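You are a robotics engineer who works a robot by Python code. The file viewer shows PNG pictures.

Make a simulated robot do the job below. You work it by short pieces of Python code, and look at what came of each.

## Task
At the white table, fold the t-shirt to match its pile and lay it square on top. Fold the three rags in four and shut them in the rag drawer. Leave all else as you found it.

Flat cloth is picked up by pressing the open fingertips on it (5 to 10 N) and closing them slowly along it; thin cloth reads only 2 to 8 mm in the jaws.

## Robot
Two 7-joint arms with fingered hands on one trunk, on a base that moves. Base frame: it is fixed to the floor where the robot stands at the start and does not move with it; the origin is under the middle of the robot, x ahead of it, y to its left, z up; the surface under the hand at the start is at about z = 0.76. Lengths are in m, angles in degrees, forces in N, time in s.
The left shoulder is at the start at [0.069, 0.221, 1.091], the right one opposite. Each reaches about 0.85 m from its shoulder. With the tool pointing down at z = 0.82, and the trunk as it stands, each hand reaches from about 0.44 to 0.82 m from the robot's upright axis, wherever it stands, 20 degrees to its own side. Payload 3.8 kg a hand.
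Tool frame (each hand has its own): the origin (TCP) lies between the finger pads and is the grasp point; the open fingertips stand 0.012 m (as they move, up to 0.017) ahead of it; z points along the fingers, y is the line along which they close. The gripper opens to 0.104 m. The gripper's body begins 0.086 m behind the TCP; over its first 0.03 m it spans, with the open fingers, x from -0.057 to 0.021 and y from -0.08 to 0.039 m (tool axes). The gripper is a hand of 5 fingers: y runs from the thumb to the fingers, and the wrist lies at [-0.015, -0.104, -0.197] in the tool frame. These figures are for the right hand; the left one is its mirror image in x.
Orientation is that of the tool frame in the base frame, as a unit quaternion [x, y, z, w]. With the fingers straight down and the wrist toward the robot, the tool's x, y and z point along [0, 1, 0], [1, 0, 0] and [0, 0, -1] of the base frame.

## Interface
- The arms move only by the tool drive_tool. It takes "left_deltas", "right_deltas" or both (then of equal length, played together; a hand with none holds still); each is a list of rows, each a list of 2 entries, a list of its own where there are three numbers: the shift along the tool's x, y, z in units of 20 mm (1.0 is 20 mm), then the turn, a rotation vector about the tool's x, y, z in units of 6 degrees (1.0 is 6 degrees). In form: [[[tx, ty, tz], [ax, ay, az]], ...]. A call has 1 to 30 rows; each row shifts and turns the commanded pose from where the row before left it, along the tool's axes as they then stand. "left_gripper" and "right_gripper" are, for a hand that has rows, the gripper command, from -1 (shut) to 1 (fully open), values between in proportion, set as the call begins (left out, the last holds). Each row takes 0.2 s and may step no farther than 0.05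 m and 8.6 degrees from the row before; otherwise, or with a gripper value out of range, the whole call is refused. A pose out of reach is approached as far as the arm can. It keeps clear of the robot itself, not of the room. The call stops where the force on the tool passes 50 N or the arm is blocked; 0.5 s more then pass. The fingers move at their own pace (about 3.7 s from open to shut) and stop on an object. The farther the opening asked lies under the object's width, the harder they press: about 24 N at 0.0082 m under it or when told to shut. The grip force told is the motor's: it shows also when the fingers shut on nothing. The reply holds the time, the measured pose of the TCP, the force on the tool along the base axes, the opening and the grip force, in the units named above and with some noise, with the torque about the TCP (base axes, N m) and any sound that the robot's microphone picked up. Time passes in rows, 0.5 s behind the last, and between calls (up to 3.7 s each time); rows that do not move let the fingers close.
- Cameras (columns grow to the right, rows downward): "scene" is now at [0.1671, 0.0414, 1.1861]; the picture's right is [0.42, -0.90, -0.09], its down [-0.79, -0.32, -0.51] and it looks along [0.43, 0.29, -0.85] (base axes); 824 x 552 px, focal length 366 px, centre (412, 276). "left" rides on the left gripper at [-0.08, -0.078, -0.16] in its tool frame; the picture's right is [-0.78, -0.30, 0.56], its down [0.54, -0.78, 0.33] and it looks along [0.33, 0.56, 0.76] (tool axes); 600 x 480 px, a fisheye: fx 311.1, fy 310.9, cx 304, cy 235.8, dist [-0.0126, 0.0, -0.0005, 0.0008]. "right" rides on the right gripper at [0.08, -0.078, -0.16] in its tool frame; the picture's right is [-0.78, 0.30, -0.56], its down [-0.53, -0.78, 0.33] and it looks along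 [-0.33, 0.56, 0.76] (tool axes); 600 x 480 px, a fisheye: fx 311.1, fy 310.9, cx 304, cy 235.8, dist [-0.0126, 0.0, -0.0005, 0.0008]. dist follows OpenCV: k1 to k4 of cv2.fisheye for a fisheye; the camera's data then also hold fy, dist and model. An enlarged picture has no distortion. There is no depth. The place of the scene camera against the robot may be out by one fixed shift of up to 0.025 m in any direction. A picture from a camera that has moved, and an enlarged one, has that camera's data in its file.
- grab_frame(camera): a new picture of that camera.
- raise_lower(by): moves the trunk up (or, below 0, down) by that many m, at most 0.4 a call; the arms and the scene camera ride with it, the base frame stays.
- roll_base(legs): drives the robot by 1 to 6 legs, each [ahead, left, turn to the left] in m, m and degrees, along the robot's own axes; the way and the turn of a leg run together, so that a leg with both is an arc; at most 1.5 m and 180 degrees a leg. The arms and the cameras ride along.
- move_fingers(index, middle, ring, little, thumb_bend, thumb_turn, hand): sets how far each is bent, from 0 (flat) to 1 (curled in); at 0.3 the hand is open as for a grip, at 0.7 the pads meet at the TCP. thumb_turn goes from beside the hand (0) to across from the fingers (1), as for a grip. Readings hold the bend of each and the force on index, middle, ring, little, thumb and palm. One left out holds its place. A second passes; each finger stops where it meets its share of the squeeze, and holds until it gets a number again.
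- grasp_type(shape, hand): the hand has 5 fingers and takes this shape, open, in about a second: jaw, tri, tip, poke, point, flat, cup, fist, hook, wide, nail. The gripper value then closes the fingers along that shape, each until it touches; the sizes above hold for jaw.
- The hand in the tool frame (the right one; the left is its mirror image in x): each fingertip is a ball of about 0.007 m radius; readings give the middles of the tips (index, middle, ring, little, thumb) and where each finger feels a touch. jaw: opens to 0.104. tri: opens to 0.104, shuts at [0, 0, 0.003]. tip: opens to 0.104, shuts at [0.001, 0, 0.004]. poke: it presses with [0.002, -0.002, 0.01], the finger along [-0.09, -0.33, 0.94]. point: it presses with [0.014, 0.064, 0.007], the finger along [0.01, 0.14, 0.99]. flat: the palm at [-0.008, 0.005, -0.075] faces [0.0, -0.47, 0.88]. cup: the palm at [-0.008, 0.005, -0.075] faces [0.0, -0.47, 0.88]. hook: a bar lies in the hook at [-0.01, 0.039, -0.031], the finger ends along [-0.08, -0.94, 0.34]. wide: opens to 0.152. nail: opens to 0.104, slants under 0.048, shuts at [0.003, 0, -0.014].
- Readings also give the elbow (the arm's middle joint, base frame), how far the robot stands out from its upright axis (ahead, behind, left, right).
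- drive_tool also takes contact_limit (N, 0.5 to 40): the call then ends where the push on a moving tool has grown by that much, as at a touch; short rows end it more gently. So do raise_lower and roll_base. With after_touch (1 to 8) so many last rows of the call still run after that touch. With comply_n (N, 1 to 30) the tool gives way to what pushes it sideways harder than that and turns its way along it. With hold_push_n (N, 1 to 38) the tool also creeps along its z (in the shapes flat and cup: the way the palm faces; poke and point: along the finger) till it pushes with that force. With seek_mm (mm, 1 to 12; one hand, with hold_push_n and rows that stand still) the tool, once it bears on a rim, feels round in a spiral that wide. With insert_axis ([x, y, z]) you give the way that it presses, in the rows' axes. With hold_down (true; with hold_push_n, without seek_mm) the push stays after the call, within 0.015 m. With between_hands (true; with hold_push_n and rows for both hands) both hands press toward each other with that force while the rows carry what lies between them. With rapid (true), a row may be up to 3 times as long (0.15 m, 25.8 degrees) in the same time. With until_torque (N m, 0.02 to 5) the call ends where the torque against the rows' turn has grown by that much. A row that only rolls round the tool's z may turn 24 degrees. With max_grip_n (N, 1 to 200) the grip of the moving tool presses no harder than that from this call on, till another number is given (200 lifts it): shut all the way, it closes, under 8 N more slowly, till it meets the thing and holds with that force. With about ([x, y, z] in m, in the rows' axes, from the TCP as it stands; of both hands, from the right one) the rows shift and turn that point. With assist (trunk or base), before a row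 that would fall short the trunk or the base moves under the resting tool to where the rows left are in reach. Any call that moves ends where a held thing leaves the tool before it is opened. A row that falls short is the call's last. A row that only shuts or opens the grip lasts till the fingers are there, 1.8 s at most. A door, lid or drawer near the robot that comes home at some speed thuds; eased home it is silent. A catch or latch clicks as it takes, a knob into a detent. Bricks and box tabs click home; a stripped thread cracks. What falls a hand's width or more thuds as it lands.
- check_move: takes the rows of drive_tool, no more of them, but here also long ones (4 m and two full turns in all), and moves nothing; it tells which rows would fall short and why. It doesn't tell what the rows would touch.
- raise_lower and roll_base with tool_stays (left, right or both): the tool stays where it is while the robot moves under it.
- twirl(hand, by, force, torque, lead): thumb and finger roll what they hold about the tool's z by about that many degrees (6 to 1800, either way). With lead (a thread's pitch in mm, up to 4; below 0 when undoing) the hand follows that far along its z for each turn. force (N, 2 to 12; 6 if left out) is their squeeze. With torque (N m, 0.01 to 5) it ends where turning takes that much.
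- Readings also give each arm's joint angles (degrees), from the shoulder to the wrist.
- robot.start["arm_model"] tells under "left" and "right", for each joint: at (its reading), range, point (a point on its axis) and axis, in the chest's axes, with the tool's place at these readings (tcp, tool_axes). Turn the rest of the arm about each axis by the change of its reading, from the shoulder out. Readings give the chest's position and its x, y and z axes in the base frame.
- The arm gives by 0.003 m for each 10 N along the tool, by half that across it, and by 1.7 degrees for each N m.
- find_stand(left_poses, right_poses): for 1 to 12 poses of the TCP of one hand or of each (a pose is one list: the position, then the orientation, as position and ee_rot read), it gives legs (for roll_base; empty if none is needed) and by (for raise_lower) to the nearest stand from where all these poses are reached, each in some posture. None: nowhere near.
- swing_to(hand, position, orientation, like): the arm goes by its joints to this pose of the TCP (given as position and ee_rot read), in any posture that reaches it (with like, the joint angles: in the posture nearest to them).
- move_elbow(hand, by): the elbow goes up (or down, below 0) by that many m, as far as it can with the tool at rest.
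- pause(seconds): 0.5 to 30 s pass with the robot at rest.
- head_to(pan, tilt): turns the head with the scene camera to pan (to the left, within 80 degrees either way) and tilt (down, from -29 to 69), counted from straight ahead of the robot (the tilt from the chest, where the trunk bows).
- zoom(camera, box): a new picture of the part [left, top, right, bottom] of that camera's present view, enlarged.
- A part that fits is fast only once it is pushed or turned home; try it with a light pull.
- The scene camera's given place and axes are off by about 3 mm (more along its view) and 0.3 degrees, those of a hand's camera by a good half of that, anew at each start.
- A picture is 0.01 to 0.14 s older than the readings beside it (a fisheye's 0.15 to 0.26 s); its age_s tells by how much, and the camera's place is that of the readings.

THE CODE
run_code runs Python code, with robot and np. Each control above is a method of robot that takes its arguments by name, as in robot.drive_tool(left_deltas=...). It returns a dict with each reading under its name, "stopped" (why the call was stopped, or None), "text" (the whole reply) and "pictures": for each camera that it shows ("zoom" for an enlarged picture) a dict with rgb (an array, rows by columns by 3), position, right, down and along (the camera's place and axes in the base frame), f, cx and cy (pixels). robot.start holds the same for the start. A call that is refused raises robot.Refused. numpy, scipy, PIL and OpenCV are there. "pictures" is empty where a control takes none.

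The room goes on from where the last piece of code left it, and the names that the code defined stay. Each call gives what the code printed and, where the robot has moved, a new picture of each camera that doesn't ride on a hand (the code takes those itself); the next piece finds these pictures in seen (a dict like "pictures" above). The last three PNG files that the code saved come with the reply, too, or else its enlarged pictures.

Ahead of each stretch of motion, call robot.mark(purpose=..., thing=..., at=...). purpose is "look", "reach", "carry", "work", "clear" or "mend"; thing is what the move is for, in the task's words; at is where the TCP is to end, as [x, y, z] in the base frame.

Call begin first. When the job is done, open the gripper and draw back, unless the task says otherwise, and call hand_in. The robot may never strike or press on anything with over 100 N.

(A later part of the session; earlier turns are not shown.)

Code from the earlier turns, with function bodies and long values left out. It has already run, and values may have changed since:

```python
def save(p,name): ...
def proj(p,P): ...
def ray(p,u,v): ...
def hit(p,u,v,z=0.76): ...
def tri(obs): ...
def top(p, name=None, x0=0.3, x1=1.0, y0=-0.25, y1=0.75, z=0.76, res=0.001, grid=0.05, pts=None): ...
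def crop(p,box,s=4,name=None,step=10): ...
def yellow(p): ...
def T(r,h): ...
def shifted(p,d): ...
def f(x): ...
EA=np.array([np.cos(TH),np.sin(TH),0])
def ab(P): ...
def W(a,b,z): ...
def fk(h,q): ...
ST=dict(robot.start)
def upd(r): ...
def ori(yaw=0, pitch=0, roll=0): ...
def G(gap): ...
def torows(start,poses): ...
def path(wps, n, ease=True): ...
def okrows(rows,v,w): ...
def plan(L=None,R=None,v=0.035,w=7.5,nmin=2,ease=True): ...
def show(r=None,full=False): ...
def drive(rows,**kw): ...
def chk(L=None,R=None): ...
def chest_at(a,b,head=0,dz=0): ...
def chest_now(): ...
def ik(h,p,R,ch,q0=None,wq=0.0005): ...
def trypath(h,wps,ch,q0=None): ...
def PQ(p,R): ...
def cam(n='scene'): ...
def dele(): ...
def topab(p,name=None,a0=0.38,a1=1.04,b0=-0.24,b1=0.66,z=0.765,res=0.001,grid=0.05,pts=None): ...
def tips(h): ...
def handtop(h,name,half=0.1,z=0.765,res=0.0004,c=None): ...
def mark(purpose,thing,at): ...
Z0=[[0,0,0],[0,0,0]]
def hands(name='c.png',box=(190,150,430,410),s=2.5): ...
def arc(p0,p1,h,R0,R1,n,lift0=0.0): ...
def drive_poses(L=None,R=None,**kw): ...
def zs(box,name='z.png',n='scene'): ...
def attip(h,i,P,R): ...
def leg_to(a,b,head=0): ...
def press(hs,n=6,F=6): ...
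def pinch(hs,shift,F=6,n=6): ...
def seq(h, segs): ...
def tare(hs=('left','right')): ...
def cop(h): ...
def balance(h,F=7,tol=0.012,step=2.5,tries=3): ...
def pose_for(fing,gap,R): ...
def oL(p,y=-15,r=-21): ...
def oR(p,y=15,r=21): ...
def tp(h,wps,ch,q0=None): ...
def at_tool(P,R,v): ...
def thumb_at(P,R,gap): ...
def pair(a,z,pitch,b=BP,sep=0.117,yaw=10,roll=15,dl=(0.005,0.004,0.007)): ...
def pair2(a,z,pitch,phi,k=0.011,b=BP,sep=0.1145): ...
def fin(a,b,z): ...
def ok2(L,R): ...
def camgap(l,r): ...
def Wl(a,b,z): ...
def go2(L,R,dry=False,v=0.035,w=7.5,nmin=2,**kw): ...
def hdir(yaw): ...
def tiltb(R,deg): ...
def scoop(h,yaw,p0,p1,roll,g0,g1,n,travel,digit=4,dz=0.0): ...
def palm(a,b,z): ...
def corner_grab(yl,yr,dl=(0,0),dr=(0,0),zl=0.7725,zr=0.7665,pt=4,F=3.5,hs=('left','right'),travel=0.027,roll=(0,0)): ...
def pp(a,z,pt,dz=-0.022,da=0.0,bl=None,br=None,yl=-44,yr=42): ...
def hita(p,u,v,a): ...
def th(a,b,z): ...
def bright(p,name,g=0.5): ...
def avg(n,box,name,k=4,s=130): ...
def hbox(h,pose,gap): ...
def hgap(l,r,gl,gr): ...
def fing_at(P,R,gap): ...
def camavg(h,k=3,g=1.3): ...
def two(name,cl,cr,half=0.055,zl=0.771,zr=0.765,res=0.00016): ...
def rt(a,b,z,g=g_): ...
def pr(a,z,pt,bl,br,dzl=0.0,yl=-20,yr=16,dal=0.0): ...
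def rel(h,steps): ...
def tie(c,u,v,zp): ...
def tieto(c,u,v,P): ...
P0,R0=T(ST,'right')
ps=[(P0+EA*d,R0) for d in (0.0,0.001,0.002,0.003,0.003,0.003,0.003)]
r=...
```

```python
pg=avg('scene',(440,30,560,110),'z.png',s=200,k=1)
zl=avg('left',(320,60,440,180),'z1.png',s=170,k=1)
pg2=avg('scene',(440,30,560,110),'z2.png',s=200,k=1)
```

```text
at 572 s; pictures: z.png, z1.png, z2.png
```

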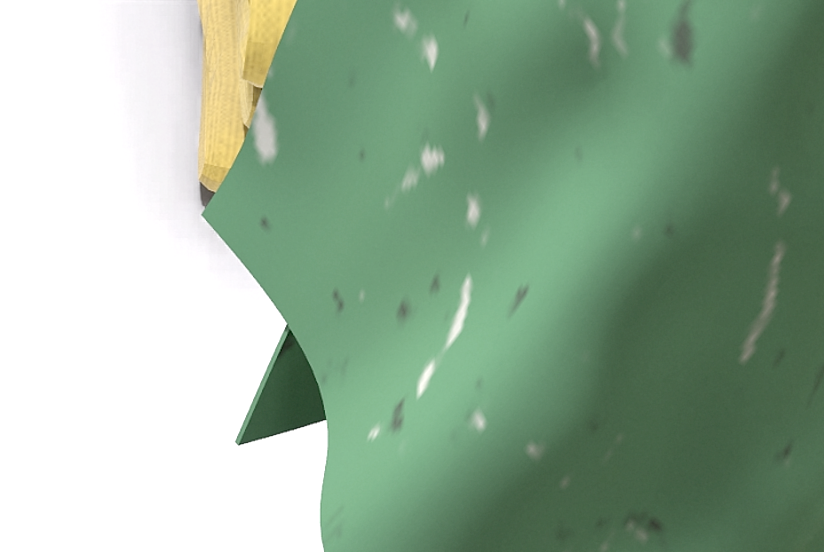

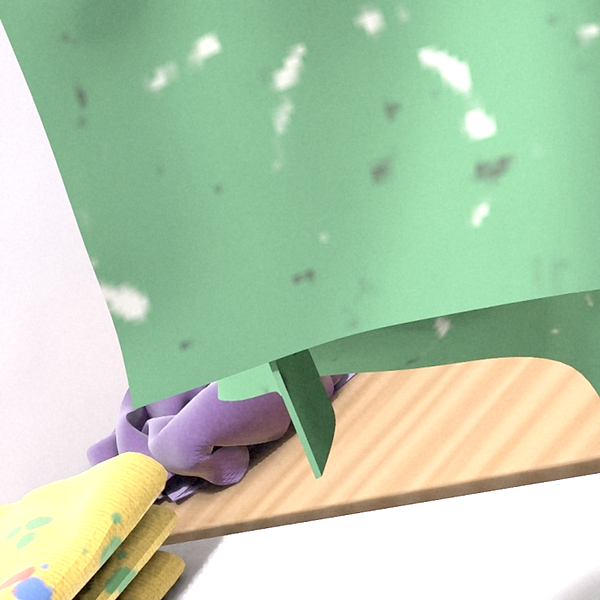

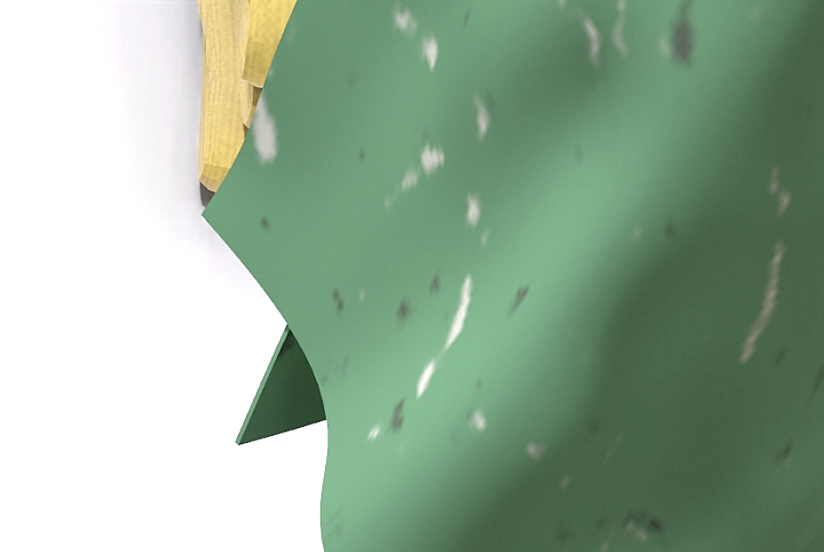

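```python
sc=cam('scene'); IL=tips('left'); print(ab(IL[0]),ab(IL[4]),proj(sc,IL[0]),proj(sc,IL[4]))
pg3=dict(pg2); pg3['position']=np.asarray(pg2['position'])+W(0.005,0.005,0.007)
FP={}
for k,o in {'corner':[(202,214),(134,409)],'spot':[(264,135),(124,302)],'dot':[(265,223),(184,345)],'dot2':[(338,299),(304,277)],'w':[(431,158),(290,68)],'w2':[(430,52),(207,47)],'st':[(461,305),(447,68)],'back':[(237,443),(320,477)]}.items():
    X,res=tri([(pg3,)+o[0],(zl,)+o[1]]); FP[k]=X; print(k,np.round(ab(X),4),res)
Q=np.array([FP[k] for k in ('corner','spot','dot','dot2','w')]); c=Q.mean(0); n=np.linalg.svd(Q-c)[2][2]; n=n*np.sign(n@EA); print('normal',np.round(ab(n),3))
print('apex',ab(T(ST,'right')[0]))
```

```text
[0.5123568  0.07616779 0.88919162] [0.46953921 0.11493352 0.85853298] [397.17210095  85.7484131 ] [365.62525797 126.56392775]
corner [ 0.52   -0.0092  0.9259] [0.003 0.003]
spot [ 0.5161 -0.018   0.9419] [0.0027 0.0027]
dot [ 0.511  -0.0196  0.9297] [0.0029 0.0029]
dot2 [ 0.4909 -0.0319  0.9284] [0.0032 0.0032]
w [ 0.4822 -0.042   0.9563] [0.0034 0.0034]
w2 [ 0.493  -0.0406  0.9664] [0.0035 0.0035]
st [ 0.4639 -0.0483  0.9433] [0.0038 0.0038]
back [ 0.4978 -0.0185  0.8976] [0.0028 0.0028]
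normal [ 0.558 -0.816 -0.153]
apex [ 0.51237825 -0.08457855  1.155     ]
at 572 s; pictures: none, as the robot has not moved
```

```python
e1=W(-0.15,-0.42,0.89); e2=W(-0.77,-0.6,-0.2)
Pt=FP['corner']+0.016*e1+0.011*e2
Rg=ori(-42,4,-58)
print(np.round(ab(Rg.apply([0,0,1])),2),np.round(ab(Rg.apply([0,1,0])),2),np.round(ab(Pt),4))
Pg=Pt-Rg.apply([-0.002,0,0.004])
Ppre=Pg-Rg.apply([0,0,0.045])
print(tp('left',[(Ppre,Rg),(Pg,Rg)],chest_now()))
mark('reach','green rag',Pg)
r=go2([(W(0.52,0.075,0.925),ori(-38,16,-30)),(Ppre,Rg)],None,left_gripper=G(0.03))
pg=avg('scene',(420,10,540,110),'z.png',s=200,k=1)
zl=avg('left',(230,220,400,390),'z1.png',s=170,k=1)
Rp=cam('right'); u=proj(Rp,Pt); print(u); zr=avg('right',(u[0]-50,u[1]-50,u[0]+50,u[1]+50),'z2.png',s=170,k=1)
```

```text
[-0.54 -0.65 -0.53] [ 0.74 -0.67  0.07] [ 0.5091 -0.0226  0.9379]
['0/42', '0/54']
n 11 camgap 0.405 tcpgap 0.216 ok
left ab [0.5364 0.0108 0.9619] rot [ 17.7 -56.7  40. ] F [1.0, 0.6, 0.1] gap 0.0306 gf 0.1 ff [0.1, 0.0, 0.0, 0.1, 0.0, 0.1] q [82.1, 18.1, -46.5, 43.3, 114.7, -78.7, -8.9]
right ab [ 0.5123 -0.0845  1.1551] rot [-22.5  27.4 -74.2] F [0.8, 0.6, -0.1] gap 0.0 gf 11.4 ff [0.0, 0.1, 0.1, 0.0, 0.1, 0.0] q [97.6, 29.9, -46.2, 62.3, 118.9, -78.0, -39.4]
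t 574.8 base [-0.0953, -0.0183, 4.4] chest [-0.0668, -0.0143, 1.099]
[187.92301604 375.44923291]
at 575 s; pictures: scene, z.png, z1.png, z2.png
```

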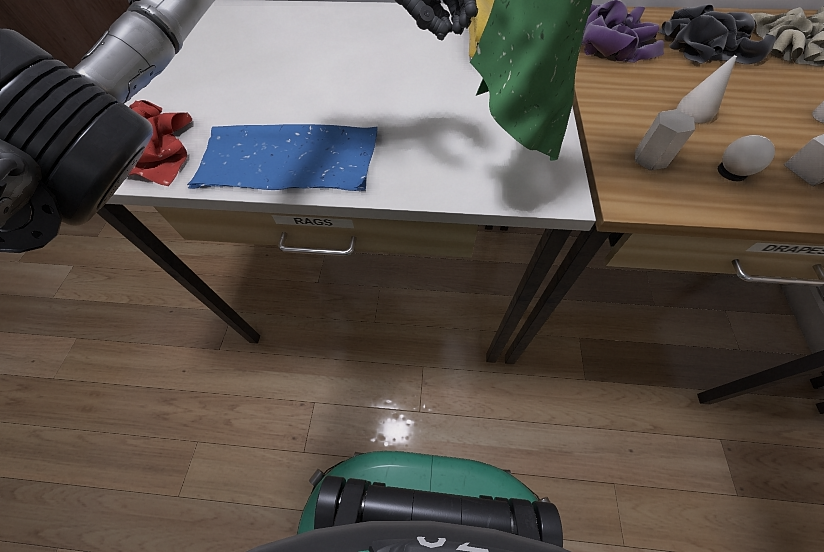

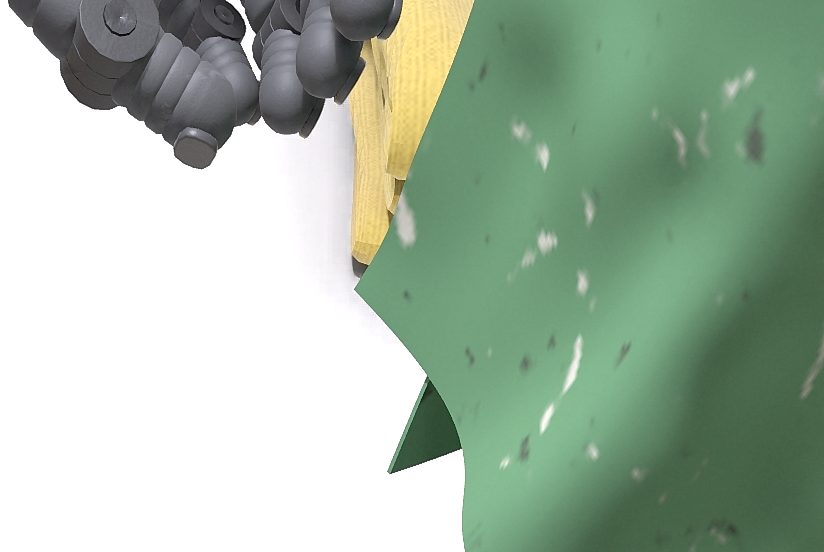

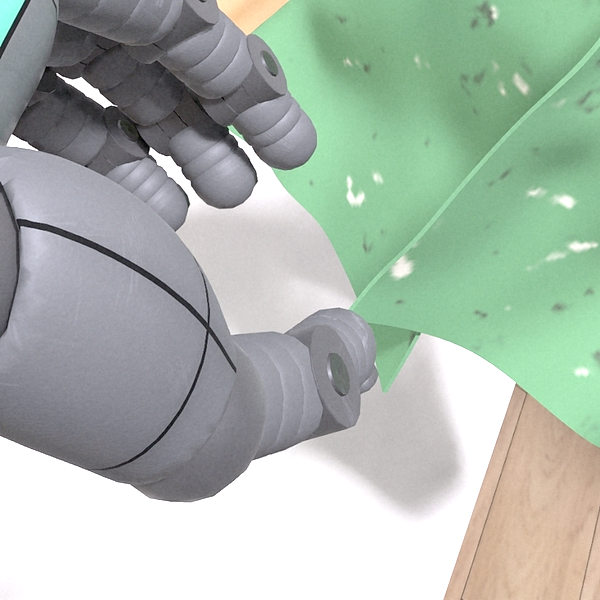

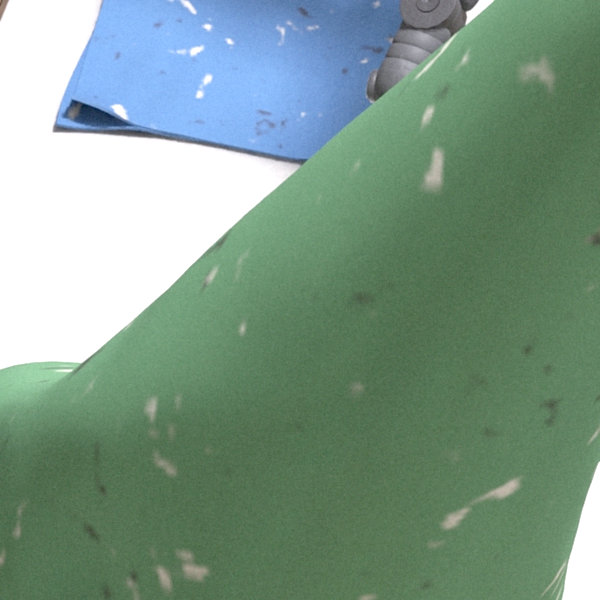

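```python
IL=tips('left'); print('idx',ab(IL[0]),'thumb',ab(IL[4]))
a2,d2=tieto(pg,197,122,IL[4]); a1,d1=tieto(zl,283,137,IL[0]); print(d1,d2,proj(a2,IL[1]),proj(a1,IL[4]))
p0,R0=T(ST,'left')
for k,o in {'corner':[(355,290),(350,308)],'spot':[(405,220),(402,266)],'dot':[(407,296),(399,300)],'w':[(547,241),(555,256)],'back':[(389,472),(384,391)],'e':[(450,60),(540,100)]}.items():
    X,res=tri([(a2,)+o[0],(a1,)+o[1]]); FP[k]=X; print(k,np.round(ab(X),4),res,'tool',np.round(R0.inv().apply(X-p0),4))
```

```text
idx [ 0.54861978 -0.00845403  0.96636962] thumb [0.51723862 0.02409719 0.95878669]
[ 0.0009  0.0007 -0.0006] [0.0025 0.0014 0.0052] [326.3747831   64.69551797] [334.04097848 352.52512717]
corner [ 0.515  -0.0124  0.9272] [0.0006 0.0006] tool [ 0.0126 -0.0029  0.045 ]
spot [ 0.5112 -0.0199  0.9431] [0.0008 0.0008] tool [-0.005   0.0004  0.0436]
dot [ 0.5064 -0.0221  0.9302] [0.0007 0.0007] tool [ 0.0032 -0.0027  0.0545]
w [ 0.4822 -0.0443  0.9532] [0.0033 0.0033] tool [-0.0337 -0.0043  0.0699]
back [ 0.4944 -0.0224  0.8976] [0.0008 0.0008] tool [ 0.0259 -0.0136  0.0783]
e [ 0.5055 -0.0294  0.9848] [0.0089 0.0089] tool [-0.046   0.0053  0.0309]
at 575 s; pictures: none, as the robot has not moved
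```

```python
Pg=p0+R0.apply([0,-0.002,0.049])
mark('reach','green rag',Pg)
r=go2([(Pg,R0)],None,v=0.014)
zl=avg('left',(230,220,400,390),'z1.png',s=170,k=1)
pg=avg('scene',(420,10,540,110),'z.png',s=200,k=1)
```

```text
n 5 camgap 0.382 tcpgap 0.218 ok
left ab [ 0.5085 -0.0204  0.9362] rot [ 17.7 -56.6  40. ] F [0.8, 0.8, 0.4] gap 0.0306 gf 0.0 ff [0.0, 0.0, 0.0, 0.0, 0.0, 0.0] q [75.6, 21.5, -49.0, 56.9, 114.7, -71.1, -4.6]
right ab [ 0.5124 -0.0846  1.155 ] rot [-22.5  27.4 -74.1] F [0.8, 0.6, 0.1] gap 0.0 gf 11.7 ff [0.0, 0.0, 0.0, 0.0, 0.0, 0.0] q [97.6, 29.9, -46.2, 62.3, 118.9, -77.9, -39.4]
t 576.2 base [-0.0953, -0.0183, 4.4] chest [-0.0667, -0.0144, 1.0992]
at 576 s; pictures: scene, z1.png, z.png
```

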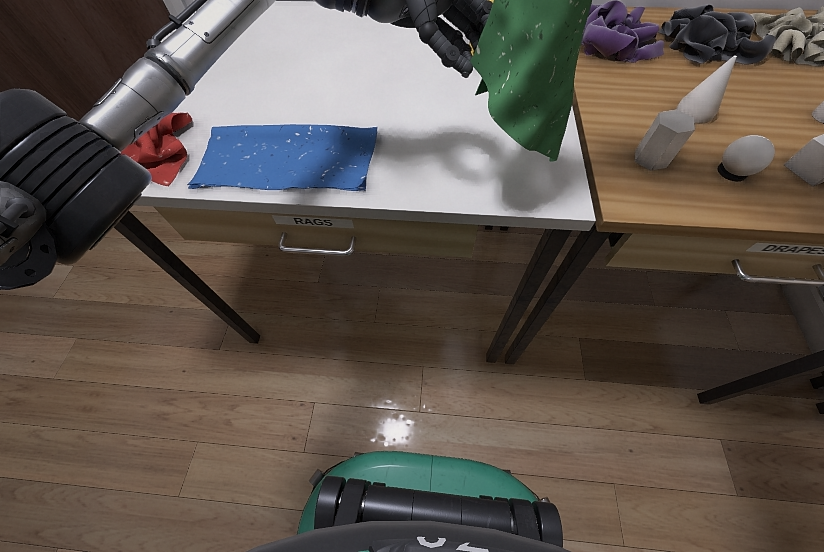

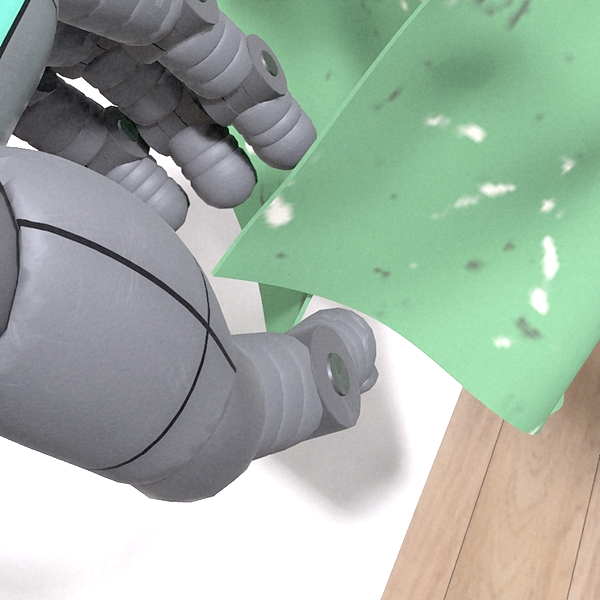

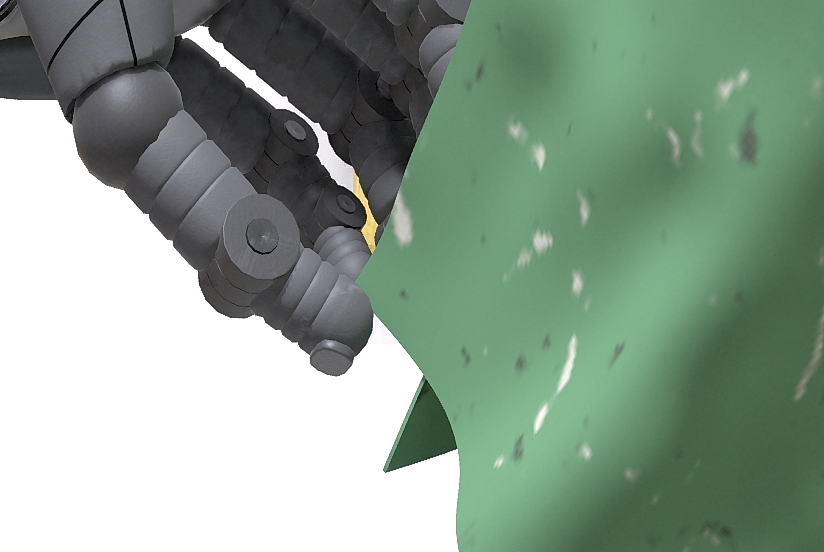

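```python
r=drive({'left_deltas':[Z0]*7},left_gripper=-1,max_grip_n=12); show(r)
zl=avg('left',(230,220,400,390),'z1.png',s=170,k=1)
mark('work','green rag',W(0.42,-0.135,1.055))
Lw=[(W(0.492,0.035,0.962),ori(-35,12,-42)),(W(0.462,0.078,1.005),ori(-27,19,-20)),(W(0.430,0.100,1.058),ori(-20,24,0))]
Rw=[(W(0.485,-0.098,1.135),ori(58,30,6)),(W(0.455,-0.117,1.100),ori(38,27,3)),(W(0.425,-0.135,1.056),ori(18,24,0))]
print([round(float(np.linalg.norm(a[0]-b[0])),3) for a,b in zip(Lw,Rw)])
r=go2(Lw,Rw,v=0.03,w=6)
r=robot.pause(seconds=1.0); upd(r)
z=avg('scene',(230,0,670,295),'z.png',s=200,k=1)
hands('c.png',box=(100,0,600,480),s=1.3)
```

```text
left ab [ 0.5086 -0.0204  0.9365] rot [ 17.7 -56.6  40. ] F [0.8, 0.8, 0.7] gap 0.0 gf 11.5 ff [0.0, 0.0, 0.1, 0.0, 0.1, 0.0] q [75.7, 21.4, -49.0, 56.8, 114.7, -71.2, -4.6]
right ab [ 0.5124 -0.0846  1.1549] rot [-22.5  27.4 -74.1] F [0.9, 0.7, -0.1] gap 0.0 gf 11.9 ff [0.0, 0.0, 0.0, 0.0, 0.0, 0.0] q [97.6, 29.9, -46.2, 62.4, 118.9, -77.9, -39.4]
t 578.7 base [-0.0953, -0.0183, 4.4] chest [-0.0667, -0.0144, 1.0992]
[0.218, 0.217, 0.235]
n 15 camgap 0.173 tcpgap 0.216 ok
left ab [0.4309 0.1003 1.0581] rot [-23.9  -4.6  19.7] F [0.9, 0.1, -0.2] gap 0.0 gf 12.0 ff [0.0, 0.1, 0.0, 0.0, 0.0, 0.0] q [84.2, 58.7, -50.7, 130.1, 53.4, -71.8, 48.2]
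right ab [ 0.4247 -0.1349  1.0569] rot [-23.9   3.6 -18. ] F [-0.1, 1.6, -0.6] gap 0.0 gf 12.0 ff [0.0, 0.0, 0.0, 0.0, 0.1, 0.0] q [92.1, 62.5, -59.3, 131.0, 55.0, -68.7, 51.1]
t 582.5 base [-0.0953, -0.0183, 4.4] chest [-0.0669, -0.0143, 1.0995]
at 584 s; pictures: scene, z1.png, z.png, c.png
```

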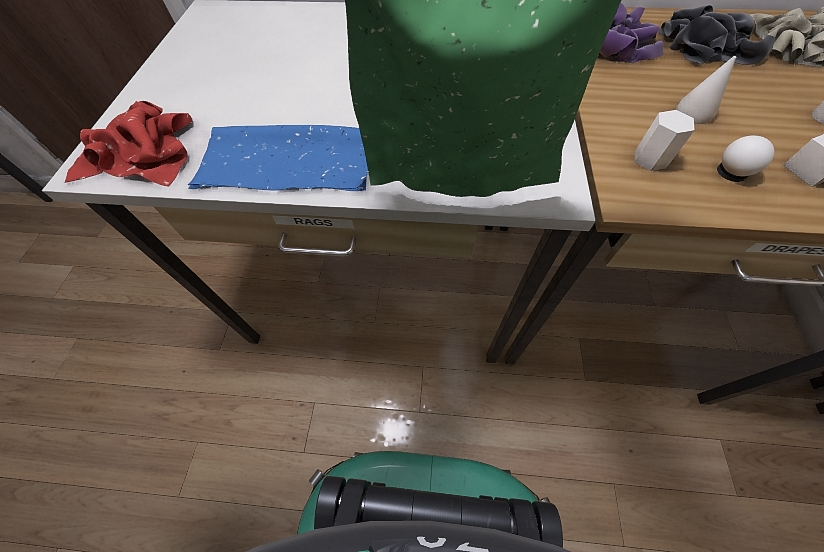

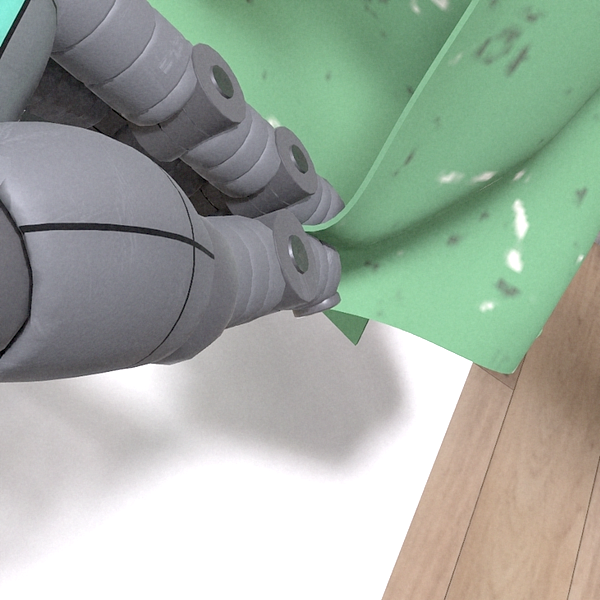

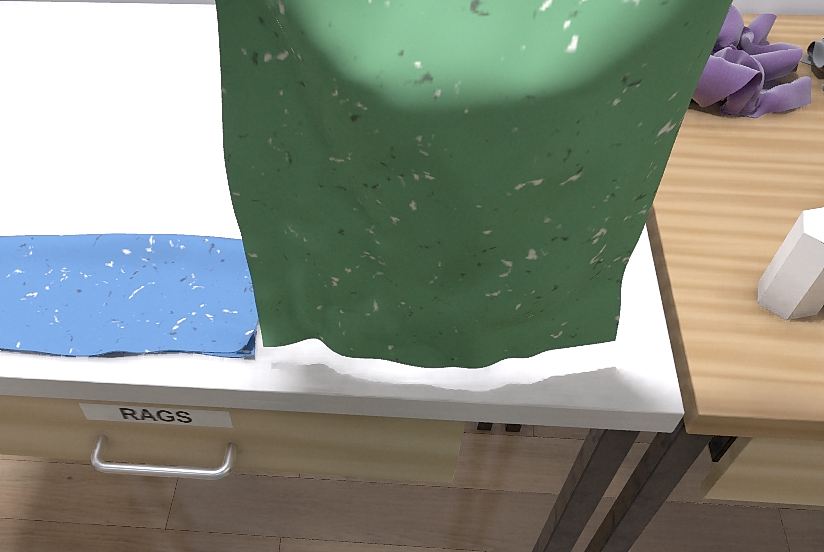

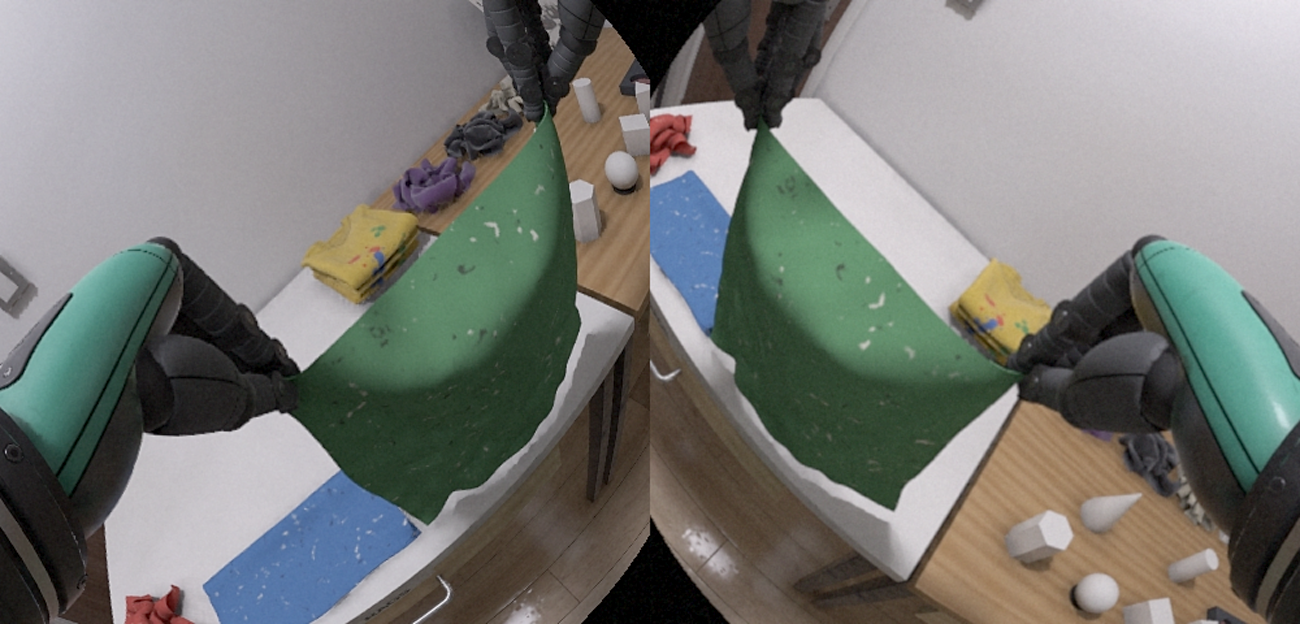

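```python
sc=cam('scene'); print('prism',[np.round(ab(hit(sc,u,v,z)),3) for u,v,z in [(636,160,0.762),(650,170,0.762),(660,112,0.85)]],'table corner',np.round(ab(hit(sc,596,222,0.762)),3),'blue',np.round(ab(hit(sc,367,191,0.764)),3))
bl,br=0.087,-0.161
mark('work','green rag',W(0.645,br,0.866))
wp=[pr(0.382,1.048,16,bl+0.003,br+0.006,0.002),pr(0.372,1.005,12,bl,br,0.002),pr(0.42,0.975,10,bl,br,0.002),pr(0.52,0.915,10,bl,br,0.002),pr(0.60,0.874,10,bl,br,0.002),pr(0.640,0.866,12,bl,br,0.002)]
r=go2([w[0] for w in wp],[w[1] for w in wp],v=0.021)
p=avg('scene',(320,30,620,260),'z.png',s=220,k=2)
topab(p,'t.png',0.38,0.70,-0.23,0.15,z=0.765,res=0.0005,grid=0.02)
hands('c.png',box=(100,100,600,480),s=1.3)
```

```text
prism [array([ 0.542, -0.292,  0.762]), array([ 0.521, -0.308,  0.762]), array([ 0.537, -0.279,  0.85 ])] table corner [ 0.412 -0.21   0.762] blue [0.446 0.122 0.764]
n 27 camgap 0.161 tcpgap 0.237 ok
left ab [0.6445 0.0882 0.867 ] rot [-11.6  -1.7  19.8] F [0.3, -0.2, 0.0] gap 0.0 gf 12.3 ff [0.0, 0.0, 0.0, 0.0, 0.0, 0.1] q [82.4, 27.8, -65.4, 68.3, 52.0, -50.7, 21.2]
right ab [ 0.6407 -0.1612  0.8647] rot [-11.8   1.8 -15.8] F [-0.4, 1.1, -0.1] gap 0.0 gf 12.4 ff [0.0, 0.0, 0.1, 0.1, 0.0, 0.0] q [85.6, 33.6, -72.2, 70.4, 56.4, -47.2, 24.2]
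t 589.4 base [-0.0953, -0.0183, 4.4] chest [-0.0661, -0.0145, 1.0979]
at 590 s; pictures: scene, z.png, t.png, c.png
```

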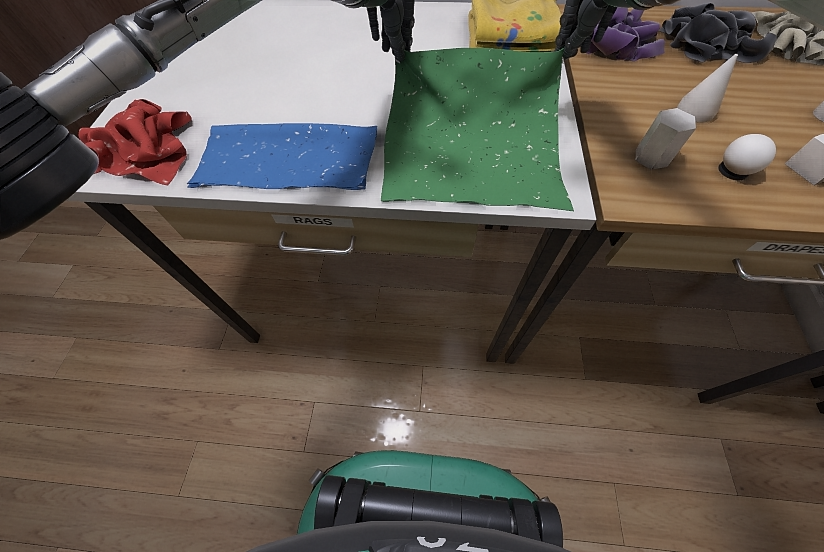

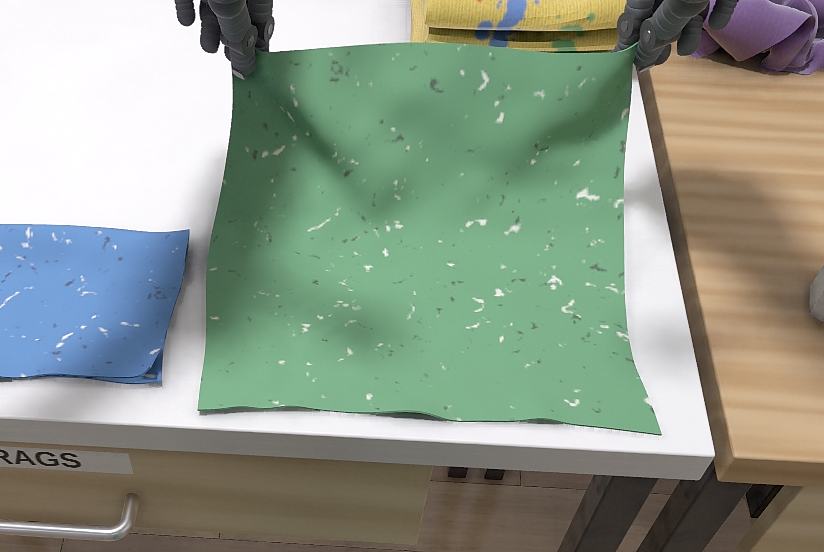

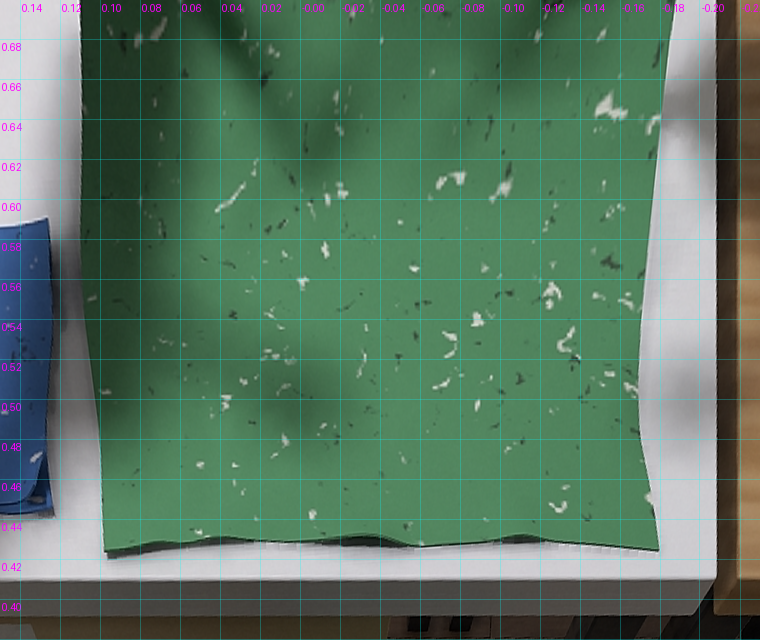

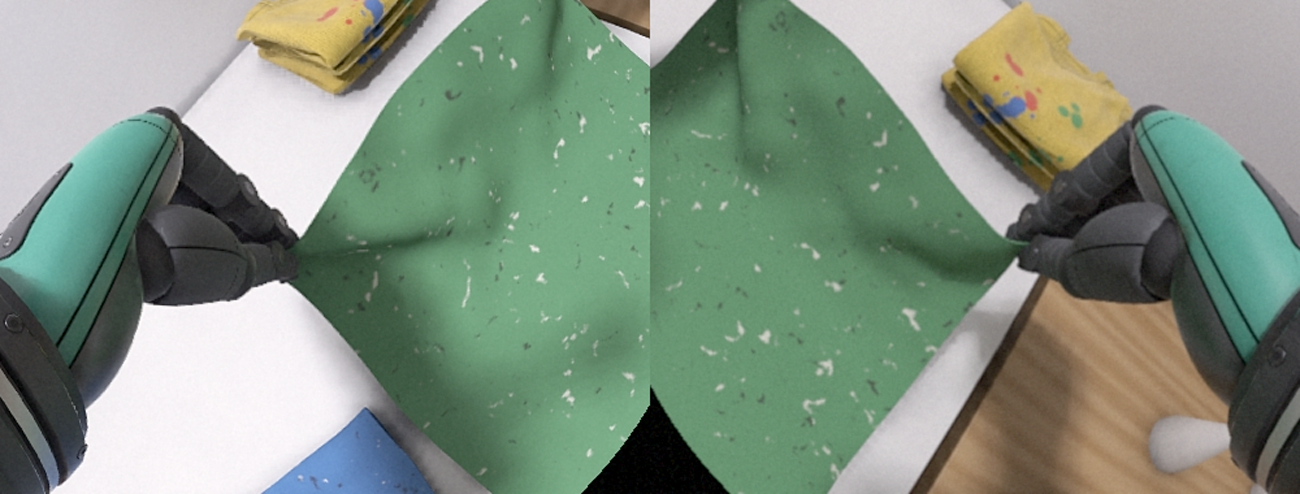

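```python
bl,br=0.090,-0.165; af=0.434
mark('work','green rag',W(af,br,0.781))
wp=[pr(0.615,0.868,18,bl,br,0.003),pr(af+0.139,0.868,26,bl,br,0.004),pr(af+0.086,0.852,34,bl,br,0.006),pr(af+0.044,0.824,40,bl,br,0.007),pr(af+0.026,0.802,42,bl,br,0.007)]
r=go2([w[0] for w in wp],[w[1] for w in wp],v=0.018)
p=avg('scene',(330,100,630,260),'z.png',s=220,k=2)
hands('c.png',box=(100,100,600,480),s=1.3)
topab(p,'t.png',0.38,0.64,-0.23,0.15,z=0.769,res=0.0005,grid=0.02)
```

```text
n 15 camgap 0.169 tcpgap 0.251 ok
left ab [0.4649 0.0901 0.8086] rot [-41.8  -7.7  19.2] F [1.2, -0.1, 0.1] gap 0.0 gf 12.3 ff [0.1, 0.0, 0.0, 0.2, 0.0, 0.0] q [31.5, 52.1, -49.8, 119.4, -25.3, -34.5, 76.6]
right ab [ 0.4593 -0.1646  0.8017] rot [-41.9   6.  -15.2] F [0.1, 2.0, -1.1] gap 0.0 gf 12.5 ff [0.0, 0.1, 0.0, 0.0, 0.0, 0.0] q [33.7, 60.4, -53.9, 120.0, -31.6, -34.9, 89.4]
t 593.2 base [-0.0953, -0.0183, 4.4] chest [-0.0667, -0.0149, 1.0991]
at 594 s; pictures: scene, z.png, c.png, t.png
```

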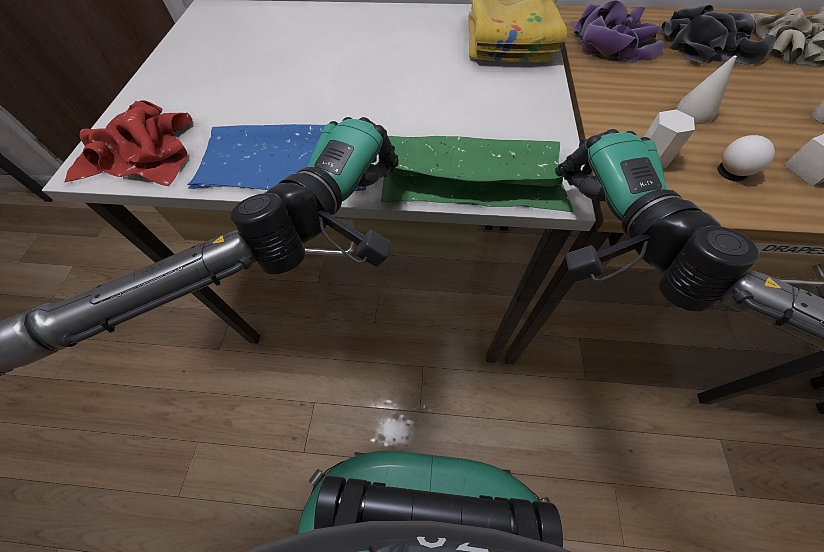

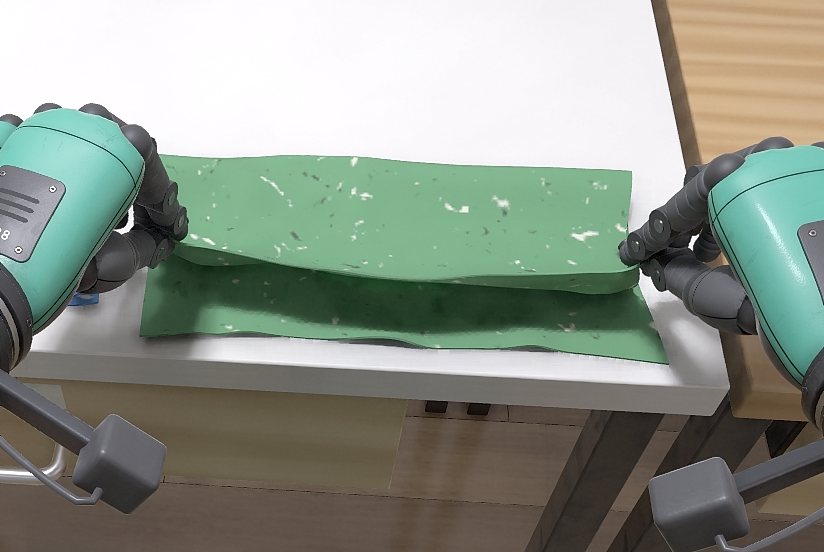

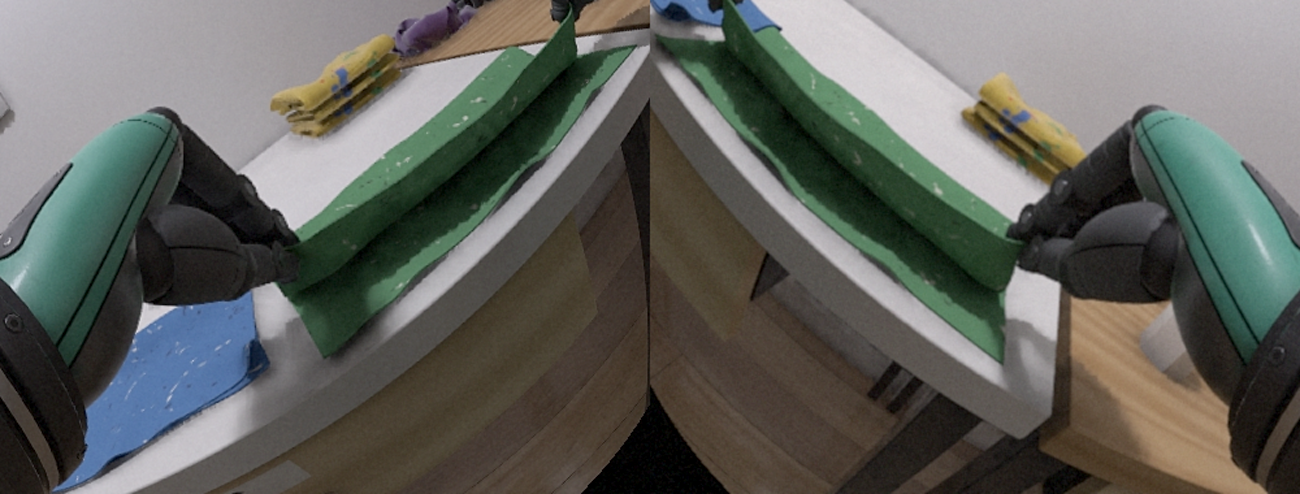

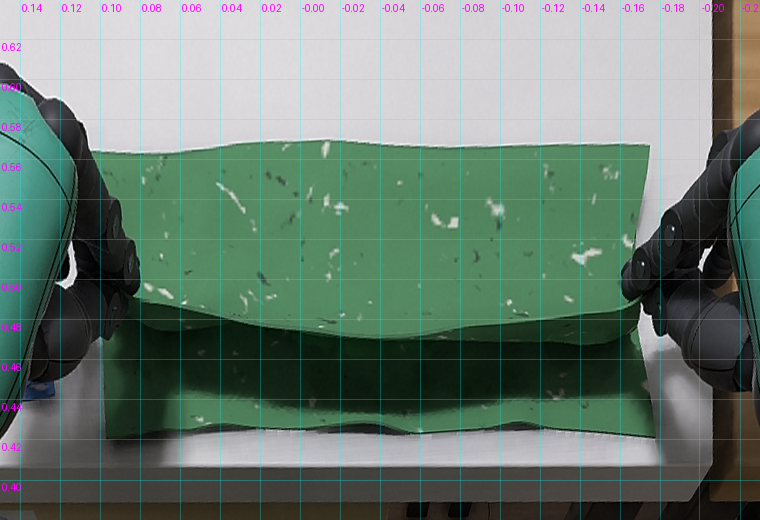

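```python
wp=[pr(af+0.014,0.788,43,bl,br,0.007),pr(af-0.002,0.781,44,bl,br,0.007,dal=0.002)]
r=go2([w[0] for w in wp],[w[1] for w in wp],v=0.010)
p=avg('scene',(330,100,630,260),'z.png',s=220,k=2)
hands('c.png',box=(100,100,600,480),s=1.3)
topab(p,'t.png',0.38,0.64,-0.23,0.15,z=0.769,res=0.0005,grid=0.02)
```

```text
n 5 camgap 0.206 tcpgap 0.255 ok
left ab [0.4395 0.0898 0.7883] rot [-43.5  -7.7  18.9] F [1.1, -0.2, -0.1] gap 0.0 gf 12.2 ff [0.1, 0.0, 0.0, 0.0, 0.1, 0.0] q [22.6, 51.3, -46.8, 120.9, -37.2, -33.7, 82.2]
right ab [ 0.4326 -0.1645  0.7816] rot [-43.6   6.3 -15.1] F [0.2, 2.2, -0.8] gap 0.0 gf 11.4 ff [0.0, 0.0, 0.0, 0.0, 0.0, 0.0] q [26.7, 61.4, -53.3, 121.4, -44.5, -36.2, 98.3]
t 595.1 base [-0.0953, -0.0183, 4.4] chest [-0.0665, -0.0143, 1.0985]
at 595 s; pictures: scene, z.png, c.png, t.png
```

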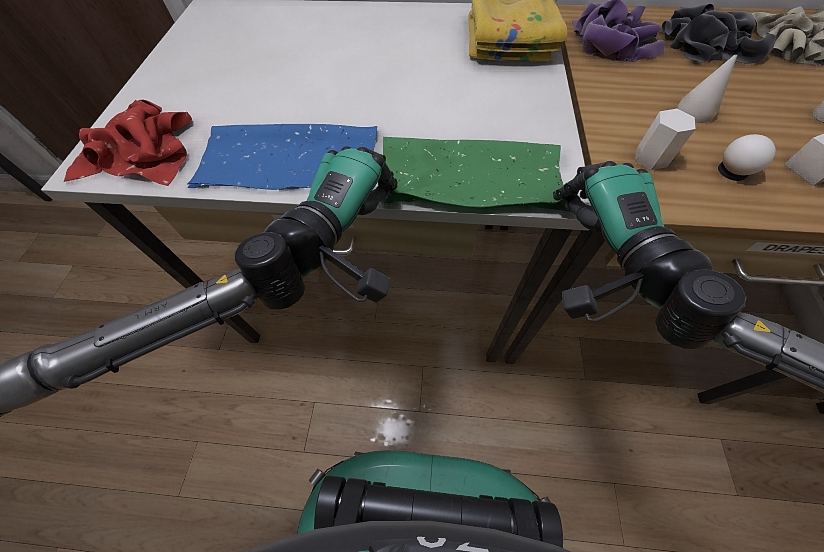

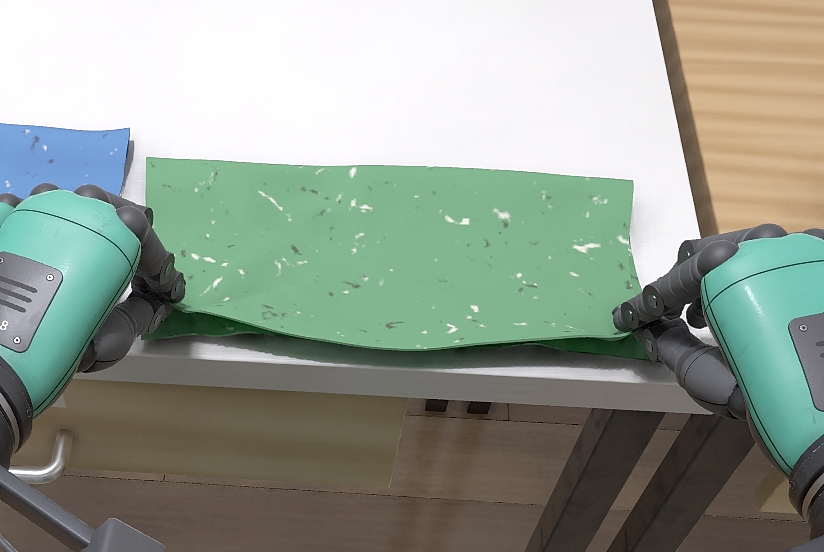

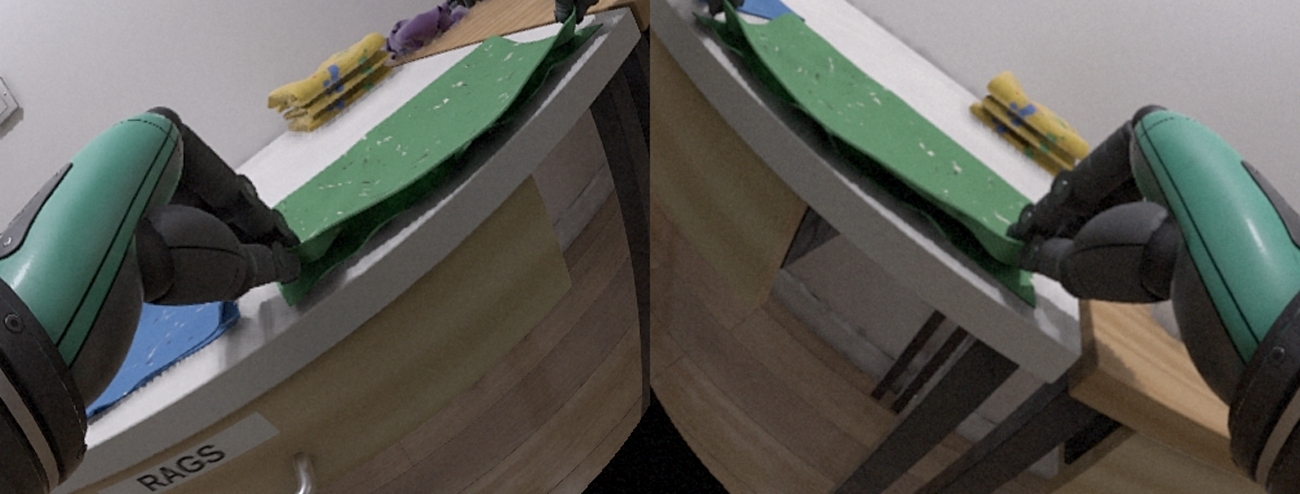

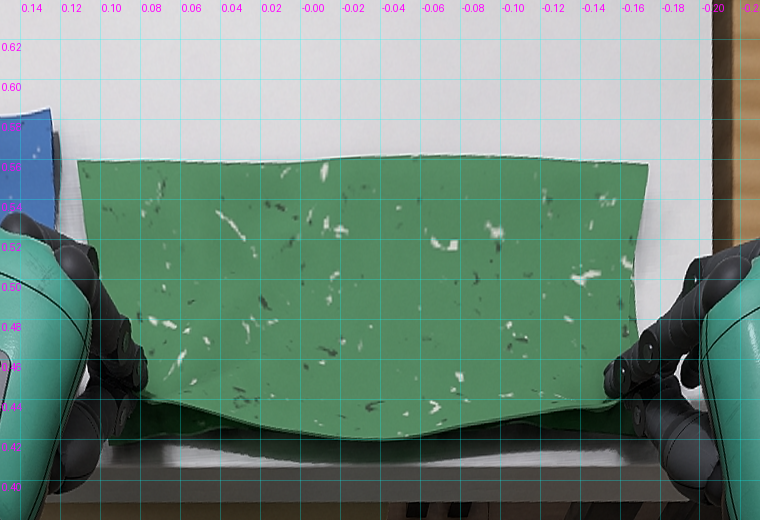

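```python
mark('clear','green rag',W(0.39,-0.165,0.815))
sL=[(0,0,0),(0,0,0.001),(0,0,0.003),(0,0,0.005),(0,0,0.007),(-0.003,0,0.008),(-0.010,0,0.008),(-0.020,0.0,0.009),(-0.030,0.0,0.012),(-0.038,0.0,0.022),(-0.042,0.0,0.036)]
sR=[(s[0],-0.15*(-s[0]),s[2]) for s in sL]
r=drive_poses(rel('left',sL),rel('right',sR),left_gripper=G(0.024),right_gripper=G(0.024)); show(r)
p=avg('scene',(330,100,630,260),'z.png',s=220,k=2)
hands('c.png',box=(100,100,600,480),s=1.3)
topab(p,'t.png',0.38,0.64,-0.23,0.15,z=0.768,res=0.0005,grid=0.02)
```

```text
left ab [0.397  0.0901 0.8243] rot [-43.5  -7.5  18.9] F [0.9, 0.0, -0.4] gap 0.0238 gf 0.1 ff [0.0, 0.1, 0.1, 0.0, 0.0, 0.0] q [19.2, 58.3, -45.8, 133.0, -34.8, -40.3, 81.3]
right ab [ 0.3902 -0.1712  0.8171] rot [-43.7   6.3 -15. ] F [0.1, 2.4, -1.0] gap 0.0232 gf 0.1 ff [0.0, 0.0, 0.0, 0.0, 0.0, 0.1] q [22.0, 71.0, -50.7, 133.4, -42.8, -41.4, 99.4]
t 598.5 base [-0.0953, -0.0183, 4.4] chest [-0.0666, -0.0143, 1.0986]
at 598 s; pictures: scene, z.png, c.png, t.png
```

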